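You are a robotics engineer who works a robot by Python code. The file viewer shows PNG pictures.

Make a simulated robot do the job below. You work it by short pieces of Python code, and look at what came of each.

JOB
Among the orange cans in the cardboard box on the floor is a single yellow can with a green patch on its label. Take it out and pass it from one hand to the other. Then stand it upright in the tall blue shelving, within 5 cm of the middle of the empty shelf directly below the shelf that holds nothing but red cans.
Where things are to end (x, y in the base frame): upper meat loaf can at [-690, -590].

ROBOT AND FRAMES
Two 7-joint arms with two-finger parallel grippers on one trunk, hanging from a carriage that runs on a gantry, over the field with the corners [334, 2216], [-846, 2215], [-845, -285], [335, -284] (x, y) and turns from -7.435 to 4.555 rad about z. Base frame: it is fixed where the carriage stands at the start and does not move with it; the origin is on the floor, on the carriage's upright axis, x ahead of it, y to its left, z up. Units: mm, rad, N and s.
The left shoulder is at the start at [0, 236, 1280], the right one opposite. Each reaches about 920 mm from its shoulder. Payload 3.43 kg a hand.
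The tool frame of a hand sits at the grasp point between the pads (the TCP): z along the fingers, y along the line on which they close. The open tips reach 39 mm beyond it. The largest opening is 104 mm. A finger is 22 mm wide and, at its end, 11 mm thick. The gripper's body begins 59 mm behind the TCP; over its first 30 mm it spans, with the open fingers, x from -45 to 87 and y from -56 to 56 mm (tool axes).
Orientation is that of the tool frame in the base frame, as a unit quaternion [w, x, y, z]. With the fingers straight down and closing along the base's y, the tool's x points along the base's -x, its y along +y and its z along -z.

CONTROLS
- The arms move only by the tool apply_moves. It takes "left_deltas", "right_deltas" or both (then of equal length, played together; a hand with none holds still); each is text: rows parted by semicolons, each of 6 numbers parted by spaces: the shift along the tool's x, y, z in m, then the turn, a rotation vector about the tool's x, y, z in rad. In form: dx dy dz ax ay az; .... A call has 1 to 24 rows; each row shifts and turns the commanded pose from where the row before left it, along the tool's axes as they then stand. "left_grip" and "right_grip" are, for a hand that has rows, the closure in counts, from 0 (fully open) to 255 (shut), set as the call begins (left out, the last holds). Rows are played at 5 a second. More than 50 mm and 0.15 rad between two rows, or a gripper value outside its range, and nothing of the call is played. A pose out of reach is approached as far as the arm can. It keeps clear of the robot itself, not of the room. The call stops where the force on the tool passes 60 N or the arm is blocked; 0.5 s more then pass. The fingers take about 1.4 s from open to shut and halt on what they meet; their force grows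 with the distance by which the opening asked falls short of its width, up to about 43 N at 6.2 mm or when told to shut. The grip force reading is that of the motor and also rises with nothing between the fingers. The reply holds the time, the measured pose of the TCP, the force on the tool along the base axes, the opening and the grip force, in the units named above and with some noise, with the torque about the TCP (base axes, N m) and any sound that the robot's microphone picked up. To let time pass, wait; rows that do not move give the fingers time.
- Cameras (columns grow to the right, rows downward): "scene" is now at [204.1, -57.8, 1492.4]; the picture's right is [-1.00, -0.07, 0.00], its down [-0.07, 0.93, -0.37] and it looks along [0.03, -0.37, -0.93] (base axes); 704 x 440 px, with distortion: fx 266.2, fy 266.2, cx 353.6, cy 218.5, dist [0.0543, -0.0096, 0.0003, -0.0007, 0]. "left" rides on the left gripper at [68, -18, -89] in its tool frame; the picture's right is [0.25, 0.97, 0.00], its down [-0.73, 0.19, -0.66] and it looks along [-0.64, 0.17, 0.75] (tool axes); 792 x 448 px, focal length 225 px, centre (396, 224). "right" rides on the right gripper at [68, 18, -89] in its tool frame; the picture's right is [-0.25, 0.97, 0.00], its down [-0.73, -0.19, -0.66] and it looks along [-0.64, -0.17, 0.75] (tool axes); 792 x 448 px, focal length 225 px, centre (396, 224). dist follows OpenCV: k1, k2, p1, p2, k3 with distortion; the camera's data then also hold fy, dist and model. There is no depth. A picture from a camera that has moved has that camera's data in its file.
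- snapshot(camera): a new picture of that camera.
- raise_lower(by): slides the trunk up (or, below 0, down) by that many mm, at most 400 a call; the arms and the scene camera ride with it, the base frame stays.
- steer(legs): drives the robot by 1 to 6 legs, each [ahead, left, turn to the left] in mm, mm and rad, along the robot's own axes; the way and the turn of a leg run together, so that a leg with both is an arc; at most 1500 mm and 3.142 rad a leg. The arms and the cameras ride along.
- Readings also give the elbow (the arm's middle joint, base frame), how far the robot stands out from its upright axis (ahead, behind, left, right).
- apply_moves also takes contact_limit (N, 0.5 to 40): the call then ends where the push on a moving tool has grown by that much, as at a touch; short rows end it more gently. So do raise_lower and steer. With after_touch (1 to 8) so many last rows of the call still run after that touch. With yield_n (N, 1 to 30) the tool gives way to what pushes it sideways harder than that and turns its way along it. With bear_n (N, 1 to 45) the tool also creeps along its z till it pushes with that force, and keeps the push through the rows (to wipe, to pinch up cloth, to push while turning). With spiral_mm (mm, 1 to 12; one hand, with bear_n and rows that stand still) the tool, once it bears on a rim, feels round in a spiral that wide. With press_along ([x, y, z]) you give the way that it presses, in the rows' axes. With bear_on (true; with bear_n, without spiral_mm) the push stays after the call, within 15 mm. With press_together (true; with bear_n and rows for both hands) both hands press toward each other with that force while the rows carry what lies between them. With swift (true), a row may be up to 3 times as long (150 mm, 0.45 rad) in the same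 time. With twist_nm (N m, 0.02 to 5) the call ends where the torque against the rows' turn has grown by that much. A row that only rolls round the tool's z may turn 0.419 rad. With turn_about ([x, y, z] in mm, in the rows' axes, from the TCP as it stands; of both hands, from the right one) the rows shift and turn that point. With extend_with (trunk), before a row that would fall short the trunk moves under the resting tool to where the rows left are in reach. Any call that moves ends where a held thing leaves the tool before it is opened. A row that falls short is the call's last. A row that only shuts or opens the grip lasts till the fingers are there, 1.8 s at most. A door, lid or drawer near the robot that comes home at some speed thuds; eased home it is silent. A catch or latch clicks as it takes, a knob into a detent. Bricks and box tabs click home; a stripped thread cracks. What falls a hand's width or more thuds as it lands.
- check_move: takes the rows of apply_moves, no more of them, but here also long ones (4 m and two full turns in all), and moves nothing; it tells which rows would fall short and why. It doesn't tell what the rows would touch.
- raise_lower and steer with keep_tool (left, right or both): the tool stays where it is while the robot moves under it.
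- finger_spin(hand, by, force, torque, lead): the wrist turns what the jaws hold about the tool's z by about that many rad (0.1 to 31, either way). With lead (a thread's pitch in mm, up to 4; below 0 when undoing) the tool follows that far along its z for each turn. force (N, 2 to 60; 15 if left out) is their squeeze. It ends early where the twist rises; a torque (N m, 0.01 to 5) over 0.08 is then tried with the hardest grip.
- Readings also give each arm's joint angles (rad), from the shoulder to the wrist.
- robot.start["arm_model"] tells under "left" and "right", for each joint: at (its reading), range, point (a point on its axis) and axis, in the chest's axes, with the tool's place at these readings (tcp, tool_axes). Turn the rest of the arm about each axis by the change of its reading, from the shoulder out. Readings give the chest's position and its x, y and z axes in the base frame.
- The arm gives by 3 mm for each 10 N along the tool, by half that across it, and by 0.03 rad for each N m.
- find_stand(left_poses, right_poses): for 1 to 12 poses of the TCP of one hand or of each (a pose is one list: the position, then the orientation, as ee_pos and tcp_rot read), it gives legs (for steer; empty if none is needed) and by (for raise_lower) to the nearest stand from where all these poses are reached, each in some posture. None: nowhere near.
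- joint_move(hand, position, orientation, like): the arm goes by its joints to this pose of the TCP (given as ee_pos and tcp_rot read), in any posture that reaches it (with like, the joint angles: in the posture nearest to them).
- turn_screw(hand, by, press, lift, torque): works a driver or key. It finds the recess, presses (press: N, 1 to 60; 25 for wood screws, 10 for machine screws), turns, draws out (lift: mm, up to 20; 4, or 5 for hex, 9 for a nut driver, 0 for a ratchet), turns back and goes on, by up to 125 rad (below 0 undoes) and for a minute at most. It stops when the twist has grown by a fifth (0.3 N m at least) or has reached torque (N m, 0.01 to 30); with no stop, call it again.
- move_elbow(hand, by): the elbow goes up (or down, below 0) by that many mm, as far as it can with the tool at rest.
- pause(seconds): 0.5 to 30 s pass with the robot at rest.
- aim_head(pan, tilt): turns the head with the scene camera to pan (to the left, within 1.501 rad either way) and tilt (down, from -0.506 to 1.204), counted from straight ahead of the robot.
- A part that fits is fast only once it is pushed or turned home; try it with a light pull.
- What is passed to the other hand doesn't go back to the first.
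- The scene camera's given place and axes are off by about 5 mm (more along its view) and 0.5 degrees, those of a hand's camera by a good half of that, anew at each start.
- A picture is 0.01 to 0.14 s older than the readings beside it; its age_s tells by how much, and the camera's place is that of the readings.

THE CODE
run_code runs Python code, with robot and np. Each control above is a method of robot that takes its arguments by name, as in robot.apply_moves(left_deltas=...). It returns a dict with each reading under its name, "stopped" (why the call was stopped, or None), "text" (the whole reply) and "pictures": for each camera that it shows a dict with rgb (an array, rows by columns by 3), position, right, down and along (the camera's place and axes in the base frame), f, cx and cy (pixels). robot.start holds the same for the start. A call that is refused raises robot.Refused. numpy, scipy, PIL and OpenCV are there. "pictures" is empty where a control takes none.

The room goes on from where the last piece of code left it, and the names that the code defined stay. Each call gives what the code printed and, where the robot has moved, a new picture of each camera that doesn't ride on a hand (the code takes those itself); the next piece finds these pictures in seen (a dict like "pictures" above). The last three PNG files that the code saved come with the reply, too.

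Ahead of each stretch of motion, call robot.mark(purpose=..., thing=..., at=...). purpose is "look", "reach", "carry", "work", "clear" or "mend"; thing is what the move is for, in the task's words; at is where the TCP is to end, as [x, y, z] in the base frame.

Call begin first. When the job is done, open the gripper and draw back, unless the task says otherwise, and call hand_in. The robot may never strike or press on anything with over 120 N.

Request:
begin()

```text
The code runs in /workdir/runs/start0.
clock: 0.0
left_ee_pos: [401.1, -45.9, 791.6]
left_tcp_rot: [0.001, 0.001, 1.0, 0.0]
left_wrist_force: [0.1, 0.4, 0.7]
left_moment: [0.01, 0.02, -0.03]
left_finger_gap: 104.1
left_finger_force: 0.1
left_joint angles: [-0.613, 0.271, -0.068, 1.555, 0.77, -2.189, 1.382]
left_elbow: [89.5, 170.5, 971.6]
right_ee_pos: [243.9, -321.0, 795.8]
right_tcp_rot: [0.0, 0.0, 1.0, 0.001]
right_wrist_force: [-0.7, -0.4, -0.3]
right_moment: [-0.05, -0.01, 0.0]
right_finger_gap: 104.1
right_finger_force: 0.0
right_joint angles: [0.335, -0.588, 0.182, 2.15, 2.384, 2.169, 2.049]
right_elbow: [-114.0, -195.9, 984.2]
trunk travel left (down, up): [-293.0, 347.0]
robot x, y, heading: [0.5, -0.5, -0.001]
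stands out: [455.0, 183.0, 335.0, 387.0]
chest position: [-0.2, 0.4, 1279.8]
chest axes: [[1.0, 0.0, 0.0], [0.0, 1.0, 0.0], [0.0, 0.0, 1.0]]
head pan, tilt: [-1.499, 1.19]
at 0 s; pictures: scene
```

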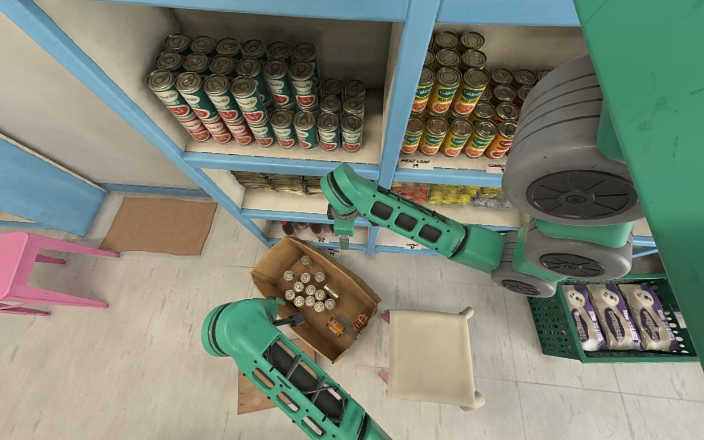

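```python
from PIL import Image
import json
print(robot.start.keys())
print(robot.start['arm_model'])
def save(p,name,scale=2,crop=None):
    im=Image.fromarray(np.asarray(p['rgb']).astype('uint8'))
    if crop: im=im.crop(crop)
    im=im.resize((int(im.width*scale),int(im.height*scale)),Image.LANCZOS)
    im.save(name)
P={}
for c in ['scene','left','right']:
    r=robot.snapshot(camera=c)
    p=r['pictures'][c]
    P[c]=p
    print(c,{k:v for k,v in p.items() if k!='rgb'})
    save(p,c+'0.png')
```

```text
dict_keys(['stopped', 'text', 'clock', 'left_ee_pos', 'left_tcp_rot', 'left_wrist_force', 'left_moment', 'left_finger_gap', 'left_finger_force', 'left_joint angles', 'left_elbow', 'right_ee_pos', 'right_tcp_rot', 'right_wrist_force', 'right_moment', 'right_finger_gap', 'right_finger_force', 'right_joint angles', 'right_elbow', 'trunk travel left (down, up)', 'robot x, y, heading', 'stands out', 'chest position', 'chest axes', 'head pan, tilt', 'pictures', 'arm_model'])
{'left': {'at': [-0.61296, 0.2707, -0.06877, 1.55456, 0.77021, -2.18952, 1.38317], 'range': [[-1.8675, 1.8675], [-1.15192, 2.16421], [-0.45379, 1.65806], [0.03491, 2.56563], [-2.86234, 2.86234], [-2.86234, 2.86234], [-3.00197, 3.00197]], 'point': [[0.0, 235.9, 102.8], [0.0, 235.9, 0.0], [35.4, 211.0, -155.8], [92.0, 171.2, -306.7], [194.5, 99.1, -321.3], [400.4, -45.7, -274.0], [400.4, -45.7, -344.0]], 'axis': [[0.0, 0.0, 1.0], [-0.5753, -0.818, 0.0], [-0.5753, -0.818, 0.0], [-0.5753, -0.818, 0.0], [-0.8039, 0.5654, -0.1847], [-0.8507, -0.1615, 0.5002], [0.0, 0.0001, 1.0]], 'slides': [False, False, False, False, False, False, False], 'tcp': [400.4, -45.7, -488.5], 'tool_axes': [[-1.0, 0.0, 0.0], [0.0, 1.0, -0.0001], [0.0, -0.0001, -1.0]]}, 'right': {'at': [0.33528, -0.5887, 0.18186, 2.15112, 2.3836, 2.16962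, 2.04832], 'range': [[-1.8675, 1.8675], [-1.15192, 2.16421], [-0.45379, 1.65806], [0.03491, 2.56563], [-2.86234, 2.86234], [-2.86234, 2.86234], [-3.00197, 3.00197]], 'point': [[0.0, -235.9, 102.8], [0.0, -235.9, 0.0], [-84.8, -206.4, -134.5], [-112.6, -196.7, -297.8], [5.6, -237.8, -314.0], [243.8, -320.9, -269.7], [243.8, -320.9, -339.7]], 'axis': [[0.0, 0.0, -1.0], [-0.3291, -0.9443, 0.0], [-0.3291, -0.9443, 0.0], [-0.3291, -0.9443, 0.0], [0.9301, -0.3242, 0.1727], [0.7693, 0.3979, -0.4999], [0.0003, 0.0001, -1.0]], 'slides': [False, False, False, False, False, False, False], 'tcp': [243.8, -320.8, -484.2], 'tool_axes': [[-1.0, 0.0001, -0.0003], [0.0001, 1.0, 0.0001], [0.0003, 0.0001, -1.0]]}}
scene {'position': array([ 204.1,  -57.8, 1492.4]), 'right': array([-0.9975, -0.0707,  0.    ]), 'down': array([-0.0657,  0.9262, -0.3713]), 'along': array([ 0.0263, -0.3704, -0.9285]), 'f': 266.2, 'cx': 353.6, 'cy': 218.5, 'fy': 266.2, 'dist': array([ 0.0543, -0.0096,  0.0003, -0.0007,  0.    ]), 'model': 'radial', 'age_s': 0.021}
left {'position': array([331.2, -64.7, 879.7]), 'right': array([-2.540e-01,  9.672e-01, -3.000e-04]), 'down': array([0.7297, 0.1918, 0.6563]), 'along': array([ 0.6348,  0.1666, -0.7546]), 'f': 224.7, 'cx': 396.0, 'cy': 224.0, 'age_s': 0.034}
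right {'position': array([ 177.2, -303.6,  885.5]), 'right': array([ 2.515e-01,  9.679e-01, -4.000e-04]), 'down': array([ 0.7289, -0.1892,  0.6579]), 'along': array([ 0.6366, -0.1658, -0.7531]), 'f': 224.7, 'cx': 396.0, 'cy': 224.0, 'age_s': 0.039}
at 0 s; pictures: scene0.png, left0.png, right0.png
```

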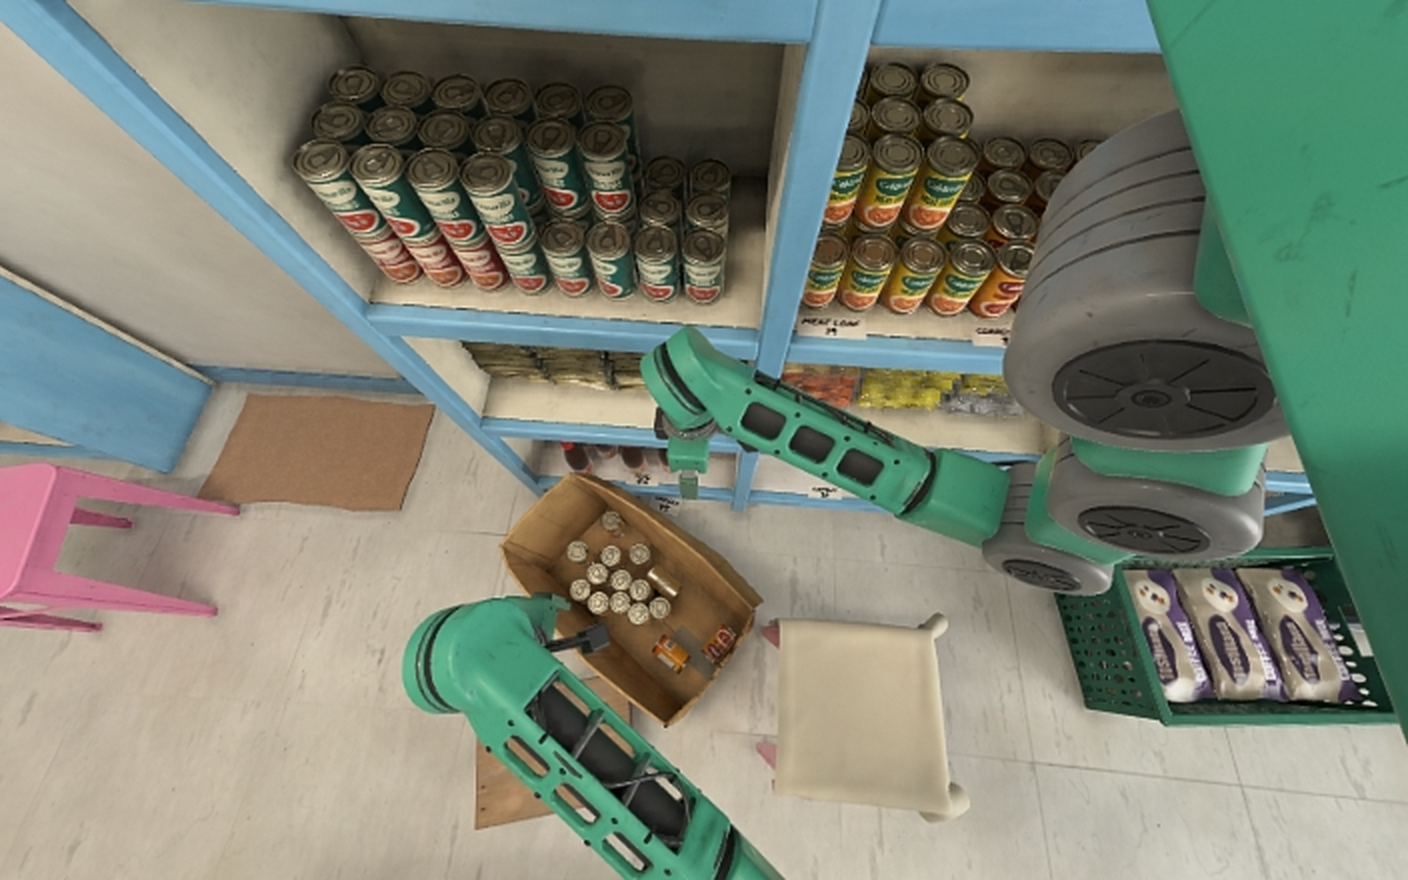

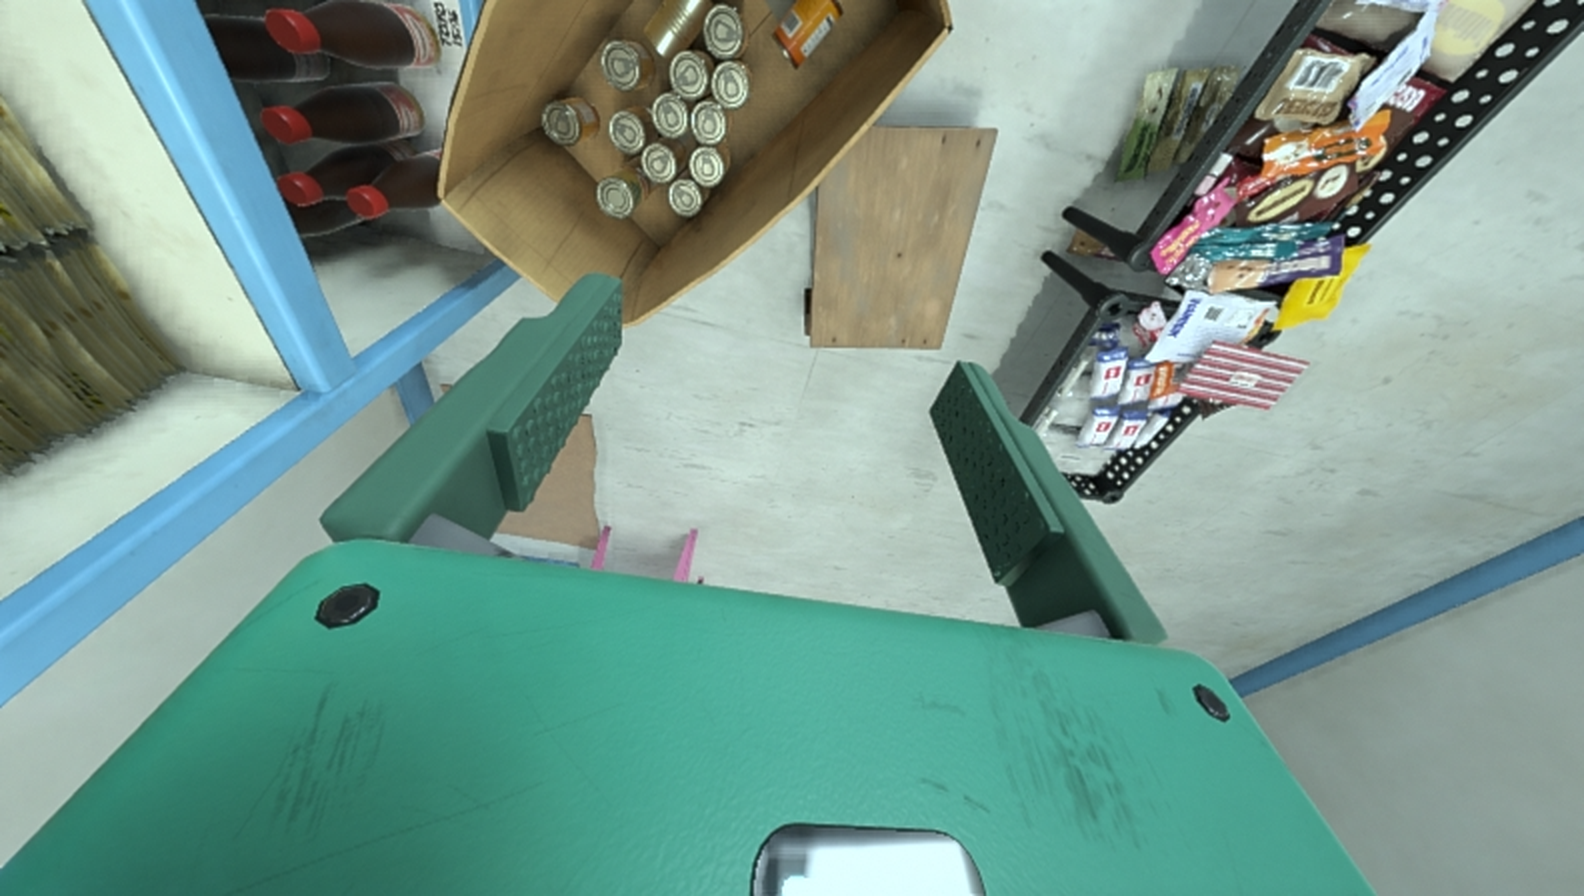

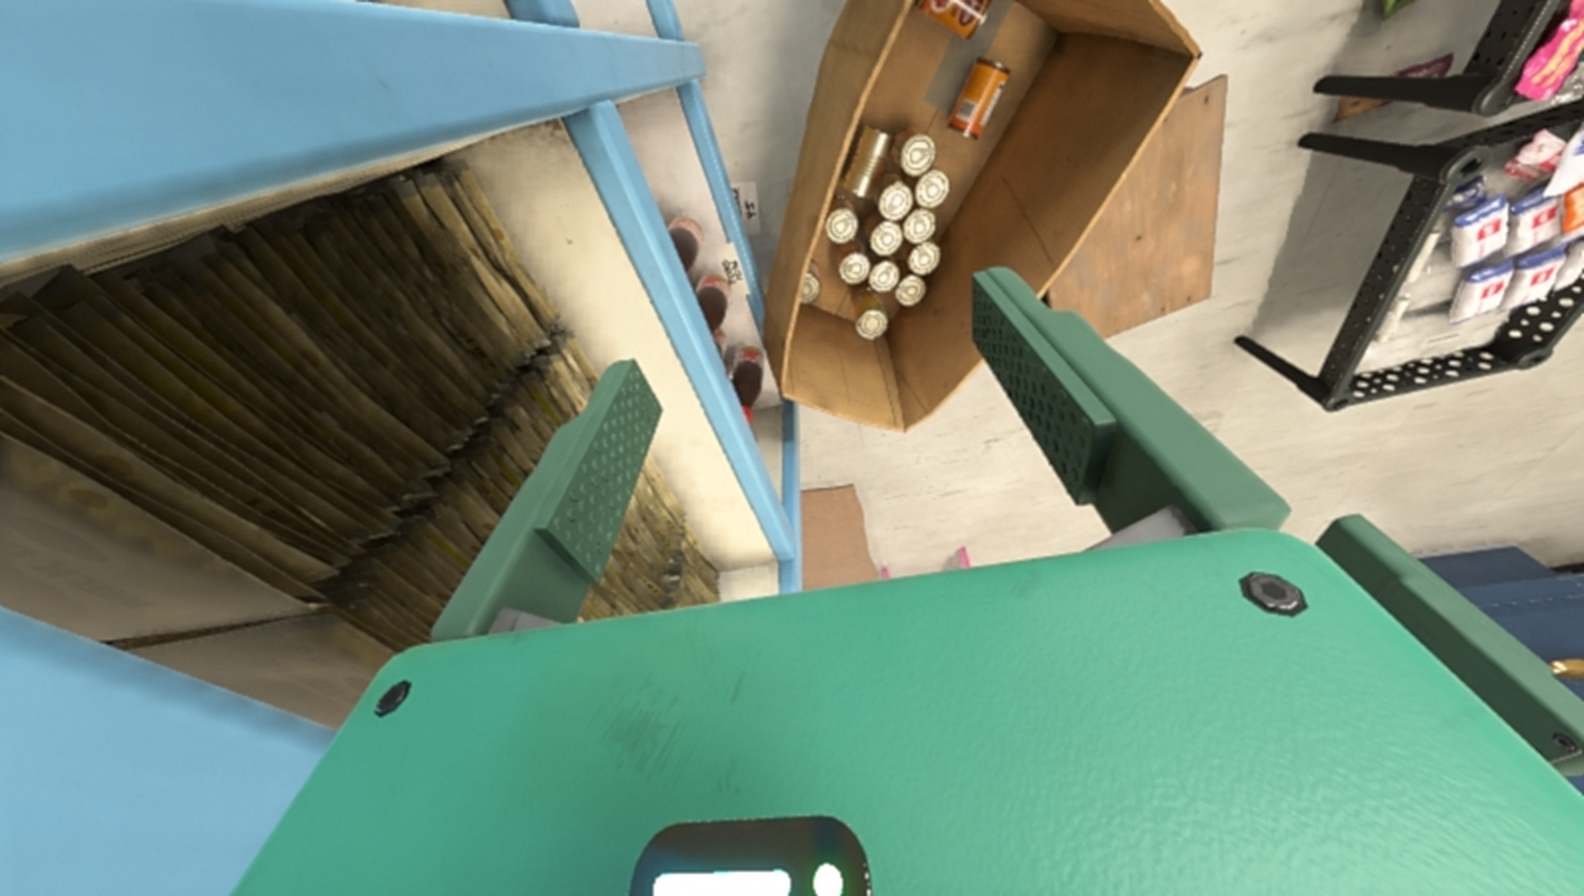

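```python
save(P['scene'],'a.png',8,(245,230,390,370))
save(P['left'],'b.png',8,(250,0,420,130))
save(P['right'],'c.png',7,(380,0,540,190))
```

```text
at 0 s; pictures: a.png, b.png, c.png
```

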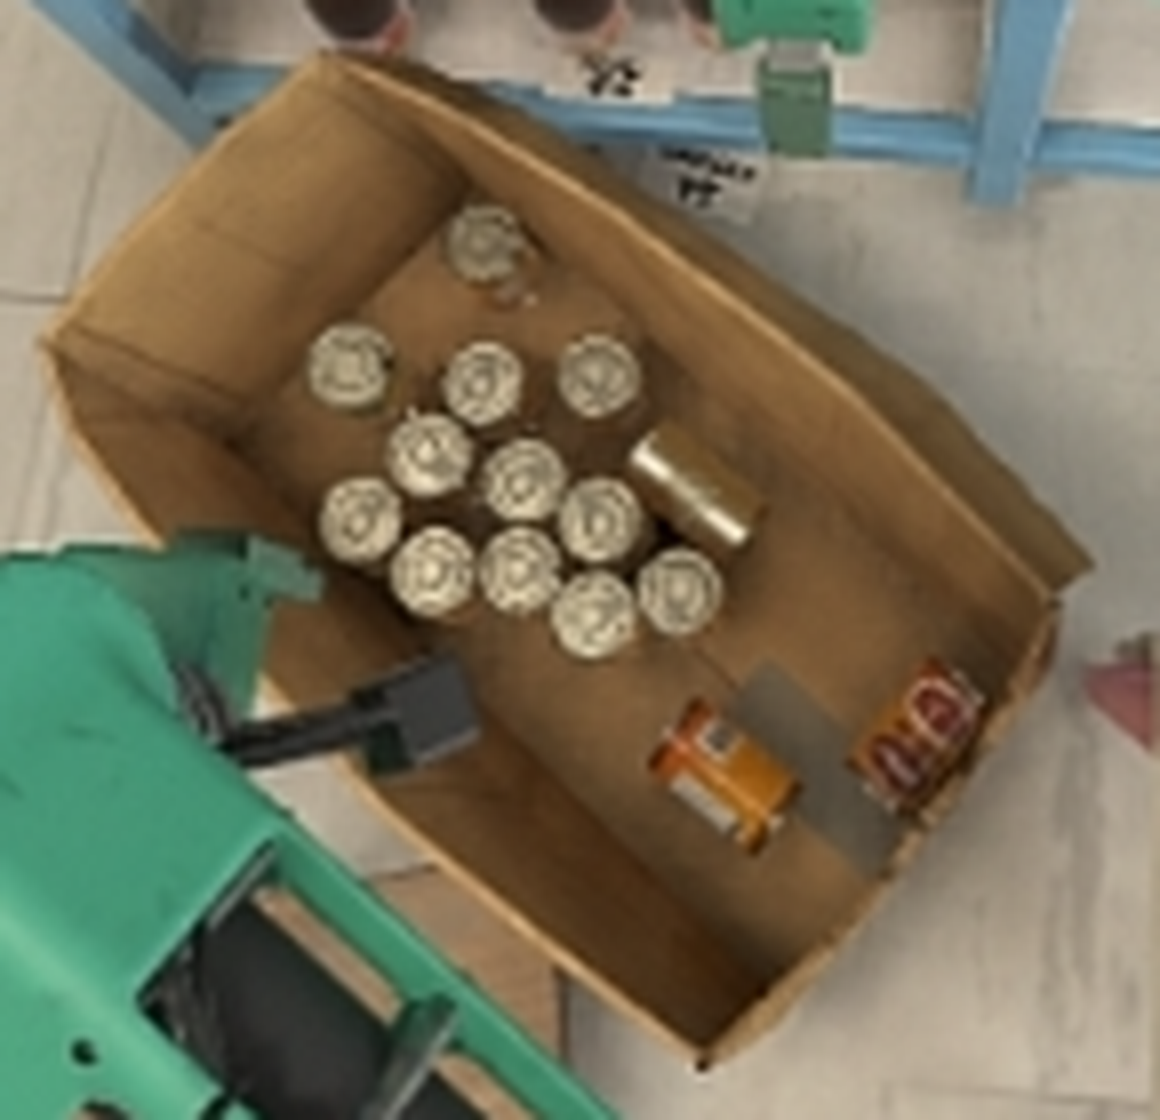

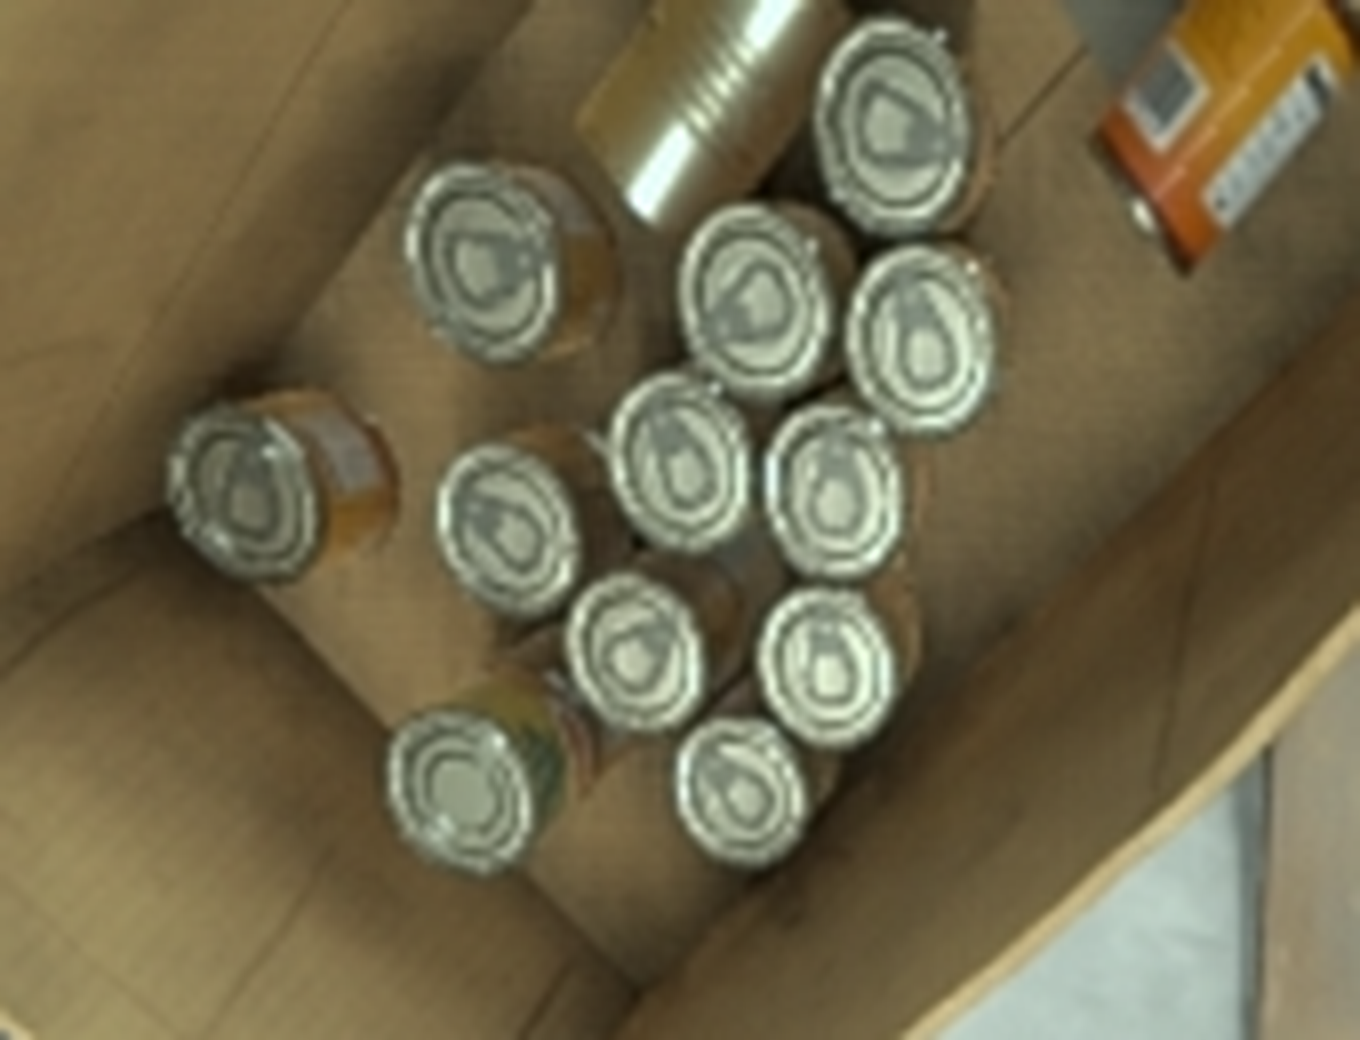

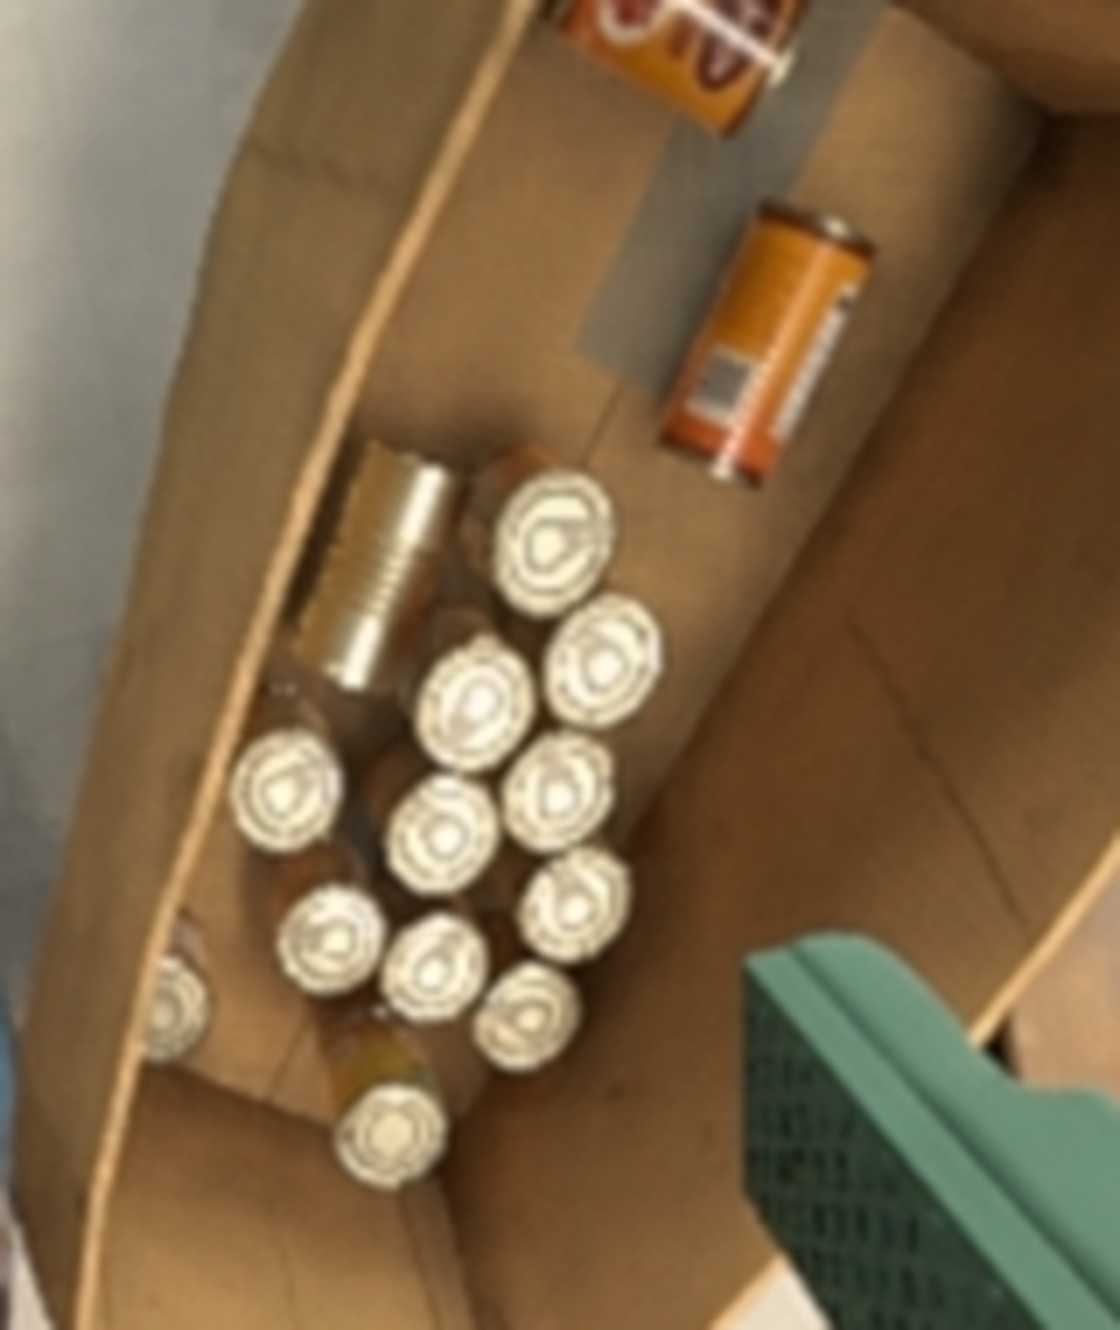

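```python
import cv2
from scipy.spatial.transform import Rotation as Rot
np.set_printoptions(precision=3,suppress=True,linewidth=150)
def ray(p,u,v):
    if 'dist' in p and p['dist'] is not None:
        K=np.array([[p['f'],0,p['cx']],[0,p.get('fy',p['f']),p['cy']],[0,0,1.]])
        x,y=cv2.undistortPointsIter(np.array([[[u,v]]],float),K,np.array(p['dist'],float),None,None,(3,100,1e-9))[0,0]
    else:
        x=(u-p['cx'])/p['f'];y=(v-p['cy'])/p['f']
    d=np.array(p['along'])+x*np.array(p['right'])+y*np.array(p['down'])
    return np.array(p['position'],float),d/np.linalg.norm(d)
def proj(p,X):
    X=np.atleast_2d(np.array(X,float))-p['position']
    c=np.stack([X@p['right'],X@p['down'],X@p['along']],1)
    x=c[:,0]/c[:,2];y=c[:,1]/c[:,2]
    if 'dist' in p and p['dist'] is not None:
        k1,k2,p1,p2,k3=p['dist'];r2=x*x+y*y;s=1+k1*r2+k2*r2**2+k3*r2**3
        x,y=x*s+2*p1*x*y+p2*(r2+2*x*x),y*s+p1*(r2+2*y*y)+2*p2*x*y
    return np.stack([p['cx']+p['f']*x,p['cy']+p['f']*y],1)
def tri(obs):
    A=np.zeros((3,3));b=np.zeros(3);rs=[]
    for p,u,v in obs:
        o,d=ray(p,u,v);M=np.eye(3)-np.outer(d,d);A+=M;b+=M@o;rs.append((o,M))
    X=np.linalg.solve(A,b)
    return X,np.array([np.linalg.norm(M@(X-o)) for o,M in rs])
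def onplane(p,u,v,ax,val):
    o,d=ray(p,u,v);return o+d*(val-o[ax])/d[ax]
S=lambda u,v:(P['scene'],245+u/8,230+v/8)
L=lambda u,v:(P['left'],250+u/8,v/8)
R_=lambda u,v:(P['right'],380+u/7,v/7)
cans={'yellow':[S(350,365),L(461,790),R_(391,1135)],
'n1':[S(429,455),L(636,652),R_(435,966)],
'n2':[S(483,383),L(508,530),R_(331,941)],
'n3':[S(361,520),L(741,793),R_(527,1016)],
'n4':[S(485,243),L(244,490)],
'n5':[S(600,375),L(482,262),R_(286,790)],
'n6':[S(680,591),L(892,127),R_(553,543)],
'n7':[S(433,571),L(827,667),R_(576,905)],
}
C={}
for k,o in cans.items():
    C[k],e=tri(o);print(k,C[k],e, tri(o[1:])[0] if len(o)>2 else '')
l2=lambda u,v:(P['left'],u/2,v/2); r2=lambda u,v:(P['right'],u/2,v/2); s2=lambda u,v:(P['scene'],u/2,v/2)
print('corner A (shelf side,+x)',tri([S(325,55),l2(441,197),r2(784,396)]))
print('corner B (+x)',tri([S(45,345),l2(628,325),r2(905,430)]))
print('corner C',tri([S(705,1062),l2(950,29),r2(1199,56)]))
print('bottom corner B',tri([L(640,990),R_(440,1150)]))
```

```text
yellow [ 531.275 -259.825  195.884] [1.726 0.61  1.148] [ 531.671 -260.664  195.784]
n1 [ 493.667 -221.653  109.089] [2.321 1.835 0.586] [ 492.935 -222.71   111.468]
n2 [ 467.415 -268.318  109.719] [2.803 1.188 1.629] [ 468.1   -269.578  109.778]
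n3 [ 530.339 -179.917  108.358] [2.251 1.777 0.504] [ 529.727 -181.037  110.713]
n4 [ 475.155 -351.976  126.9  ] [1.004 1.004] 
n5 [ 394.459 -277.648  111.06 ] [3.139 1.855 1.3  ] [ 395.753 -278.715  110.741]
n6 [ 329.138 -152.373  107.461] [3.751 2.884 1.028] [ 329.527 -154.225  112.46 ]
n7 [ 480.537 -153.03   110.415] [2.576 2.04  0.567] [ 479.58  -154.456  114.133]
corner A (shelf side,+x) (array([ 541.875, -409.96 ,  328.185]), array([1.661, 2.523, 3.324]))
corner B (+x) (array([ 679.666, -234.065,  284.433]), array([10.566, 18.717, 12.026]))
corner C (array([275.022,  75.073, 310.436]), array([2.813, 3.13 , 1.303]))
bottom corner B (array([ 637.127, -226.335,   32.78 ]), array([4.769, 4.769]))
at 0 s; pictures: none, as the robot has not moved
```

```python
robot.mark(purpose="look",thing="tall blue shelving",at=[243.9,-321.0,795.8])
r=robot.aim_head(pan=-1.499,tilt=0.45)
print(r['text'])
P['s1']=robot.snapshot(camera='scene')['pictures']['scene']
print({k:v for k,v in P['s1'].items() if k!='rgb'})
save(P['s1'],'s1.png',2)
```

```text
clock: 1.5
left_ee_pos: [401.1, -45.9, 791.6]
left_tcp_rot: [0.001, 0.001, 1.0, 0.0]
left_wrist_force: [0.0, 0.3, -0.2]
left_moment: [0.02, -0.02, 0.01]
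left_finger_gap: 104.1
left_finger_force: 0.0
left_joint angles: [-0.613, 0.271, -0.068, 1.555, 0.77, -2.189, 1.382]
left_elbow: [89.5, 170.5, 971.6]
right_ee_pos: [243.9, -321.1, 795.8]
right_tcp_rot: [0.0, 0.0, 1.0, 0.001]
right_wrist_force: [1.0, 0.7, -0.8]
right_moment: [0.04, 0.03, 0.0]
right_finger_gap: 104.1
right_finger_force: 0.2
right_joint angles: [0.335, -0.588, 0.182, 2.15, 2.384, 2.169, 2.049]
right_elbow: [-114.0, -195.9, 984.2]
trunk travel left (down, up): [-293.0, 347.0]
robot x, y, heading: [0.5, -0.5, -0.001]
stands out: [455.0, 183.0, 335.0, 387.0]
chest position: [-0.2, 0.4, 1279.8]
chest axes: [[1.0, 0.0, 0.0], [0.0, 1.0, 0.0], [0.0, 0.0, 1.0]]
head pan, tilt: [-1.499, 0.45]
{'position': array([ 206.7,  -94.8, 1551.8]), 'right': array([-0.998, -0.071,  0.   ]), 'down': array([-0.031,  0.435, -0.9  ]), 'along': array([ 0.064, -0.898, -0.436]), 'f': 266.2, 'cx': 353.6, 'cy': 218.5, 'fy': 266.2, 'dist': array([ 0.054, -0.01 ,  0.   , -0.001,  0.   ]), 'model': 'radial', 'age_s': 0.039}
at 1 s; pictures: scene, s1.png
```

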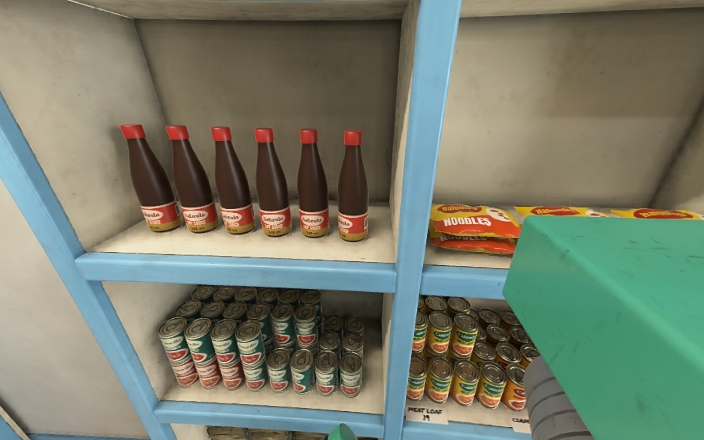

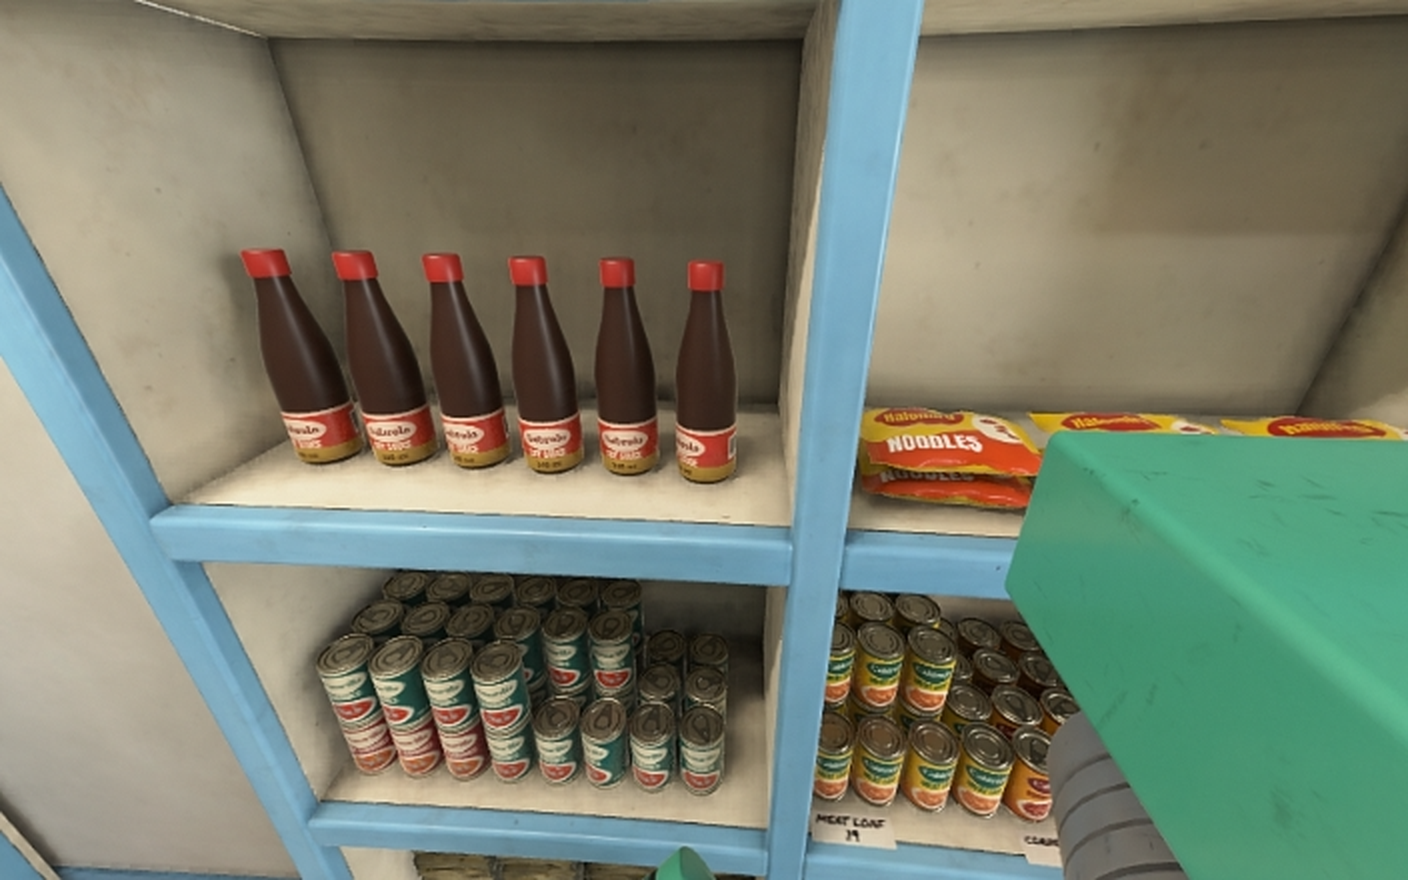

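```python
t2=lambda u,v:(P['s1'],u/2,v/2)
print('post foot',onplane(*S(995,207),2,0),tri([S(995,207),r2(700,60)]))
print('shelf2 left front top corner',tri([s2(481,428),l2(327,392),r2(781,560)]))
print('shelf2 right front top corner',tri([s2(752,447),r2(590,106)]))
print('shelf3 left',tri([s2(366,314),t2(310,820)]))
for y in (-450,-470):
    print(y)
    for nm,o in [('s4 L',t2(150,520)),('s4 R',t2(790,545)),('s4 R low',t2(788,586)),('s3 L',s2(366,314)),('s3 R',s2(757,340)),('s3 Rlow',s2(755,362)),('s3 R2',s2(790,343)),('s2 L',s2(481,428)),('s2 far',s2(1310,478))]:
        print(nm,onplane(*o,1,y))
print('back corner s4', onplane(*t2(779,410),2,1200),onplane(*t2(1298,415),2,1200))
for z in (0,):
  for nm,o in [('stool foot',s2(762,632)),('stool foot2',s2(757,747)),('crate',s2(1057,597)),('crate2',s2(1085,708)),('pinkfoot',s2(240,510)),('pinkfoot2',s2(215,612))]:
    print(nm,onplane(*o,2,z))
for z in (300,450):
  for nm,o in [('stool',s2(780,620)),('stool2',s2(778,792)),('stool3',s2(945,620)),('stool4',s2(965,810))]:
    print(nm,onplane(*o,2,z))
print('rack foot',onplane(*r2(1238,342),2,0),onplane(*r2(1300,140),2,0),onplane(*l2(1045,257),2,0))
print('rack top corner',tri([r2(1330,405),l2(1045,470)]))
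print('corner D',onplane(*S(1055,600),2,320))
for o in [S(45,345),l2(628,325),r2(905,430)]:
    print('B',onplane(*o,2,320))
print('B2',tri([S(45,345),r2(905,430)]))
```

```text
post foot [ 140.228 -430.251    0.   ] (array([ 141.14 , -448.683,  -72.396]), array([4.027, 4.027]))
shelf2 left front top corner (array([ 682.191, -442.624,  514.576]), array([7.231, 3.242, 9.302]))
shelf2 right front top corner (array([ 176.881, -251.409, 1007.807]), array([7.93, 7.93]))
shelf3 left (array([ 675.637, -436.495,  894.816]), array([0.446, 0.446]))
-450
s4 L [ 698.418 -450.    1286.493]
s4 R [ 164.65  -450.    1284.495]
s4 R low [ 163.61  -450.    1242.214]
s3 L [ 691.786 -450.     873.742]
s3 R [ 164.623 -450.     873.289]
s3 Rlow [ 162.396 -450.     814.626]
s3 R2 [ 119.9   -450.     870.688]
s2 L [ 696.18  -450.     476.973]
s2 far [-888.385 -450.     503.693]
-470
s4 L [ 726.105 -470.    1271.555]
s4 R [ 162.282 -470.    1269.444]
s4 R low [ 161.184 -470.    1224.782]
s3 L [ 716.655 -470.     842.194]
s3 R [ 162.61  -470.     841.717]
s3 Rlow [ 160.269 -470.     780.063]
s3 R2 [ 115.606 -470.     838.984]
s2 L [ 721.273 -470.     425.192]
s2 far [-944.095 -470.     453.275]
back corner s4 [ 144.348 -932.722 1200.   ] [-666.292 -965.543 1200.   ]
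stool foot [  64.362 -115.336    0.   ]
stool foot2 [ 69.064 142.431   0.   ]
crate [-707.041 -265.079   -0.   ]
crate2 [-724.645   -7.979    0.   ]
pinkfoot [1520.202 -345.047    0.   ]
pinkfoot2 [1474.521  -80.318    0.   ]
stool [  55.344 -130.062  300.   ]
stool2 [ 54.777 170.721 300.   ]
stool3 [-287.862 -157.421  300.   ]
stool4 [-287.486  169.312  300.   ]
stool [  74.057 -120.972  450.   ]
stool2 [ 73.562 141.974 450.   ]
stool3 [-225.974 -144.889  450.   ]
stool4 [-225.647  140.742  450.   ]
rack foot [873.254 514.395  -0.   ] [486.963 474.217   0.   ] [485.808 471.092   0.   ]
rack top corner (array([716.696, 390.723, 370.345]), array([47.192, 47.192]))
corner D [ 112.75  -144.377  320.   ]
B [ 665.041 -239.186  320.   ]
B [ 647.429 -207.817  320.   ]
B [ 663.696 -241.829  320.   ]
B2 (array([ 667.501, -240.655,  314.912]), array([0.778, 0.778]))
at 1 s; pictures: none, as the robot has not moved
```

```python
def q2R(q): return Rot.from_quat([q[1],q[2],q[3],q[0]]).as_matrix()
def R2q(R):
    q=Rot.from_matrix(R).as_quat();return [q[3],q[0],q[1],q[2]]
st=robot.start
def tool_cam(p,rd,h):
    R=q2R(rd[h+'_tcp_rot']);t=np.array(rd[h+'_ee_pos'])
    q=dict(p);q['position']=R.T@(p['position']-t)
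    for k in('right','down','along'):q[k]=R.T@p[k]
    return q
tl=tool_cam(P['left'],st,'left');tr=tool_cam(P['right'],st,'right')
print(tl['position'],tr['position'])
for nm,(u,v) in dict(tipA=(962,363),tipB=(931,410),baseA=(1050,535),baseB=(998,583)).items():
    print('L far pad',nm,onplane(tl,u/2,v/2,1,52))
for nm,(u,v) in dict(tipA=(620,280),tipB=(622,342),baseA=(507,433),baseB=(523,510)).items():
    print('L near pad',nm,onplane(tl,u/2,v/2,1,-52))
for nm,(u,v) in dict(tipA=(632,361),tipB=(662,408),baseA=(548,533),baseB=(597,581)).items():
    print('R far pad',nm,onplane(tr,u/2,v/2,1,-52))
for nm,(u,v) in dict(tipA=(973,274),tipB=(974,338),baseA=(1096,428),baseB=(1080,503)).items():
    print('R near pad',nm,onplane(tr,u/2,v/2,1,52))
for o in [S(450,655),S(482,730),S(410,770),S(355,695)]:
    print('cam housing',np.array(st['left_ee_pos'])-onplane(*o,2,895))
AM=st['arm_model']
def fk(h,q):
    m=AM[h];R=np.eye(3);t=np.zeros(3);pts=[];axs=[]
    for i in range(7):
        a=np.array(m['axis'][i],float);a/=np.linalg.norm(a);p=np.array(m['point'][i])
        pts.append(R@p+t);axs.append(R@a)
        Ri=Rot.from_rotvec(a*(q[i]-m['at'][i])).as_matrix()
        t=t+R@(p-Ri@p);R=R@Ri
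    return R@np.array(m['tcp'])+t,R@np.array(m['tool_axes']).T,np.array(pts),np.array(axs)
def ik(h,p,Rt,q0,it=200):
    q=np.array(q0,float);rg=np.array(AM[h]['range'])
    for _ in range(it):
        t,R,pts,axs=fk(h,q)
        e=np.r_[(p-t)/300,Rot.from_matrix(Rt@R.T).as_rotvec()]
        if np.linalg.norm(e)<1e-4:break
        J=np.vstack([np.cross(axs,t-pts).T/300,axs.T])
        dq=J.T@np.linalg.solve(J@J.T+1e-4*np.eye(6),e)
        dq*=min(1,0.15/np.abs(dq).max())
        q=np.clip(q+dq,rg[:,0],rg[:,1])
    return q,np.linalg.norm(e)
R0=np.diag([-1.,1,-1])
def ori(yaw,lean):
    # fingers point down, leaned by 'lean' deg toward the heading 'yaw' deg; camera on the under/back side
    return Rot.from_euler('z',yaw,degrees=True).as_matrix()@Rot.from_euler('y',-lean,degrees=True).as_matrix()@R0
print(ori(0,30))
def path(h,q,poses,n=15):
    p0,Ra=fk(h,q)[:2]
    for p1,Rb in poses:
        w=Rot.from_matrix(Rb@Ra.T).as_rotvec();mx=0
        for s in np.linspace(0,1,n)[1:]:
            q,e=ik(h,p0+(np.array(p1)-p0)*s,Rot.from_rotvec(w*s).as_matrix()@Ra,q);mx=max(mx,e)
        pts=fk(h,q)[2]
        print(h,np.array(p1),'q',q,'err %.4f'%mx,'elbow',pts[3].round(),'wrist',pts[5].round())
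        p0,Ra=np.array(p1,float),Rb
    return q
for base in [(200,60,1000),(150,100,1000),(250,120,1030)]:
    b=np.array(base,float);print(base)
    path('right',st['right_joint angles'],[(np.array([519,-251,205])-b,ori(-36.5,25)),([330,-200,-520],ori(0,25)),([400,-15,-400],ori(100,25))])
path('left',st['left_joint angles'],[([380,110,-370],ori(-80,45)),([400,5,-460],ori(-80,45)),([450,150,-400],ori(-10,45)),([650,130,-400],ori(-10,45))])
```

```text
[ 69.686 -18.94  -88.24 ] [ 66.7    17.579 -89.665]
L far pad tipA [12.884 52.    37.318]
L far pad tipB [-7.787 52.    39.488]
L far pad baseA [ 11.137  52.    -29.55 ]
L far pad baseB [ -8.26   52.    -28.962]
L near pad tipA [ 14.524 -52.     32.349]
L near pad tipB [ -6.03  -52.     35.419]
L near pad baseA [ 13.257 -52.    -31.299]
L near pad baseB [ -6.655 -52.    -30.946]
R far pad tipA [  7.302 -52.     39.003]
R far pad tipB [-13.932 -52.     41.34 ]
R far pad baseA [  5.761 -52.    -29.769]
R far pad baseB [-13.734 -52.    -29.389]
R near pad tipA [13.58  52.    27.909]
R near pad tipB [-4.52  52.    26.675]
R near pad baseA [ 12.945  52.    -35.261]
R near pad baseB [ -4.304  52.    -35.734]
cam housing [  85.272   31.468 -103.4  ]
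cam housing [  96.275   13.982 -103.4  ]
cam housing [  79.212    3.409 -103.4  ]
cam housing [  62.116   20.251 -103.4  ]
[[-0.866  0.     0.5  ]
 [ 0.     1.     0.   ]
 [-0.5    0.    -0.866]]
(200, 60, 1000)
right [ 319. -311. -795.] q [ 0.086 -0.045 -0.228  1.137  2.532  0.615  3.002] err 0.8865 elbow [ -15. -235. -327.] wrist [ 246. -257. -601.]
right [ 330 -200 -520] q [-0.149 -0.45  -0.181  2.229  2.682  1.379  2.912] err 0.7809 elbow [-134. -256. -298.] wrist [ 239. -200. -326.]
right [ 400  -15 -400] q [-0.307  0.119 -0.008  1.858  2.69   2.395  0.956] err 0.0000 elbow [  71. -213. -317.] wrist [ 416. -104. -206.]
(150, 100, 1000)
right [ 369. -351. -795.] q [ 0.204  0.132 -0.228  0.95   2.609  0.562  3.002] err 0.7414 elbow [  42. -245. -325.] wrist [ 296. -297. -601.]
right [ 330 -200 -520] q [-0.149 -0.456 -0.17   2.224  2.682  1.379  2.912] err 0.6260 elbow [-134. -256. -298.] wrist [ 239. -200. -326.]
right [ 400  -15 -400] q [-0.307  0.112  0.007  1.85   2.691  2.394  0.956] err 0.0000 elbow [  71. -213. -317.] wrist [ 416. -104. -206.]
(250, 120, 1030)
right [ 269. -371. -825.] q [ 0.393 -0.043 -0.228  1.013  2.727  0.384  3.002] err 0.5664 elbow [ -13. -230. -327.] wrist [ 196. -317. -631.]
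right [ 330 -200 -520] q [-0.149 -0.464 -0.155  2.216  2.682  1.378  2.913] err 0.4732 elbow [-134. -256. -298.] wrist [ 239. -200. -326.]
right [ 400  -15 -400] q [-0.307  0.101  0.027  1.839  2.692  2.392  0.957] err 0.0000 elbow [  71. -213. -316.] wrist [ 416. -104. -206.]
left [ 380  110 -370] q [ 0.066 -0.129 -0.024  2.112  1.582 -2.209 -0.437] err 0.0000 elbow [  -8.  235. -326.] wrist [ 354.  259. -218.]
left [ 400    5 -460] q [-0.215 -0.036 -0.13   1.886  1.238 -1.691 -0.672] err 0.0000 elbow [   4.  235. -327.] wrist [ 374.  154. -308.]
left [ 450  150 -400] q [-0.196 -0.276 -0.079  2.216  0.335 -1.267  0.375] err 0.0000 elbow [ -64.  249. -320.] wrist [ 301.  176. -248.]
left [ 650  130 -400] q [-0.158  0.353 -0.105  1.557  0.343 -1.198  0.31 ] err 0.0000 elbow [ 130.  215. -299.] wrist [ 501.  156. -248.]
at 1 s; pictures: none, as the robot has not moved
```

```python
def Rz(a): return Rot.from_euler('z',a).as_matrix()
for base,hd in [((260,95,995),-np.pi/2),((200,90,995),-np.pi/2),((150,90,995),-np.pi/2)]:
    b=np.array(base,float);print(base)
    pk=Rz(-hd)@(np.array([519,-251,205])-b);yw=-36.5-np.degrees(hd)
    path('left',st['left_joint angles'],[(pk+[0,0,220],ori(yw,25)),(pk,ori(yw,25)),(pk+[0,0,220],ori(yw,25)),([400,15,-400],ori(-90,25))])
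path('right',st['right_joint angles'],[([400,-110,-400],ori(90,45)),([400,-5,-460],ori(90,45)),([400,-250,-400],ori(10,45)),([650,-300,-400],ori(10,45)),([650,-300,-200],ori(10,45))])
print(robot.find_stand(left_poses=[[519,-251,205]+R2q(ori(-36.5,25))])['text'])
save(P['scene'],'a.png',5,(360,250,704,440))
```

```text
(260, 95, 995)
left [ 346.  259. -570.] q [-0.169 -0.272 -0.164  1.954  0.071 -1.586  1.632] err 0.0000 elbow [ -77.  249. -318.] wrist [ 292.  186. -376.]
left [ 346.  259. -790.] q [-0.169  0.157 -0.35   1.069 -0.35  -0.882  1.739] err 0.0000 elbow [  31.  231. -326.] wrist [ 292.  186. -596.]
left [ 346.  259. -570.] q [-0.169 -0.266 -0.176  1.96   0.071 -1.587  1.632] err 0.0000 elbow [ -77.  249. -318.] wrist [ 292.  186. -376.]
left [ 400   15 -400] q [-0.315  0.067  0.005  1.905  1.254 -2.28  -0.291] err 0.0001 elbow [  57.  217. -320.] wrist [ 400.  106. -206.]
(200, 90, 995)
left [ 341.  319. -570.] q [ 0.036 -0.297 -0.169  1.978  0.073 -1.483  1.396] err 0.0000 elbow [ -86.  233. -316.] wrist [ 287.  246. -376.]
left [ 341.  319. -790.] q [ 0.036  0.128 -0.352  1.103 -0.354 -0.784  1.507] err 0.0000 elbow [  21.  237. -326.] wrist [ 287.  246. -596.]
left [ 341.  319. -570.] q [ 0.036 -0.291 -0.18   1.983  0.073 -1.483  1.396] err 0.0000 elbow [ -86.  233. -316.] wrist [ 287.  246. -376.]
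left [ 400   15 -400] q [-0.315  0.067  0.005  1.905  1.254 -2.28  -0.291] err 0.0001 elbow [  57.  217. -320.] wrist [ 400.  106. -206.]
(150, 90, 995)
left [ 341.  369. -570.] q [ 0.207 -0.278 -0.17   1.964  0.098 -1.417  1.198] err 0.0000 elbow [ -79.  219. -317.] wrist [ 287.  296. -376.]
left [ 341.  369. -790.] q [ 0.207  0.149 -0.354  1.081 -0.335 -0.703  1.297] err 0.0000 elbow [  27.  242. -326.] wrist [ 287.  296. -596.]
left [ 341.  369. -570.] q [ 0.207 -0.272 -0.182  1.97   0.098 -1.417  1.199] err 0.0000 elbow [ -79.  219. -318.] wrist [ 287.  296. -376.]
left [ 400   15 -400] q [-0.315  0.068  0.002  1.907  1.254 -2.28  -0.291] err 0.0000 elbow [  57.  217. -320.] wrist [ 400.  106. -206.]
right [ 400 -110 -400] q [ 0.073  0.092 -0.228  2.026  2.862  2.338  0.884] err 0.2847 elbow [  30. -238. -326.] wrist [ 398. -265. -244.]
right [ 400   -5 -460] q [-0.174  0.085 -0.229  1.906  2.862  1.932  1.202] err 0.5204 elbow [  27. -231. -326.] wrist [ 398. -166. -292.]
right [ 400 -250 -400] q [ 0.162 -0.377 -0.228  2.434  2.862  1.28   2.416] err 0.5454 elbow [-119. -217. -305.] wrist [ 250. -277. -245.]
right [ 650 -300 -400] q [ 0.18   0.419 -0.229  1.625  2.862  1.271  2.397] err 0.2457 elbow [ 131. -260. -299.] wrist [ 500. -327. -244.]
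right [ 650 -300 -200] q [ 0.179  0.616 -0.175  1.829  2.809  1.838  2.293] err 0.2246 elbow [ 193. -271. -262.] wrist [ 501. -326.  -48.]
legs: None
by: None
at 1 s; pictures: scene, a.png
```

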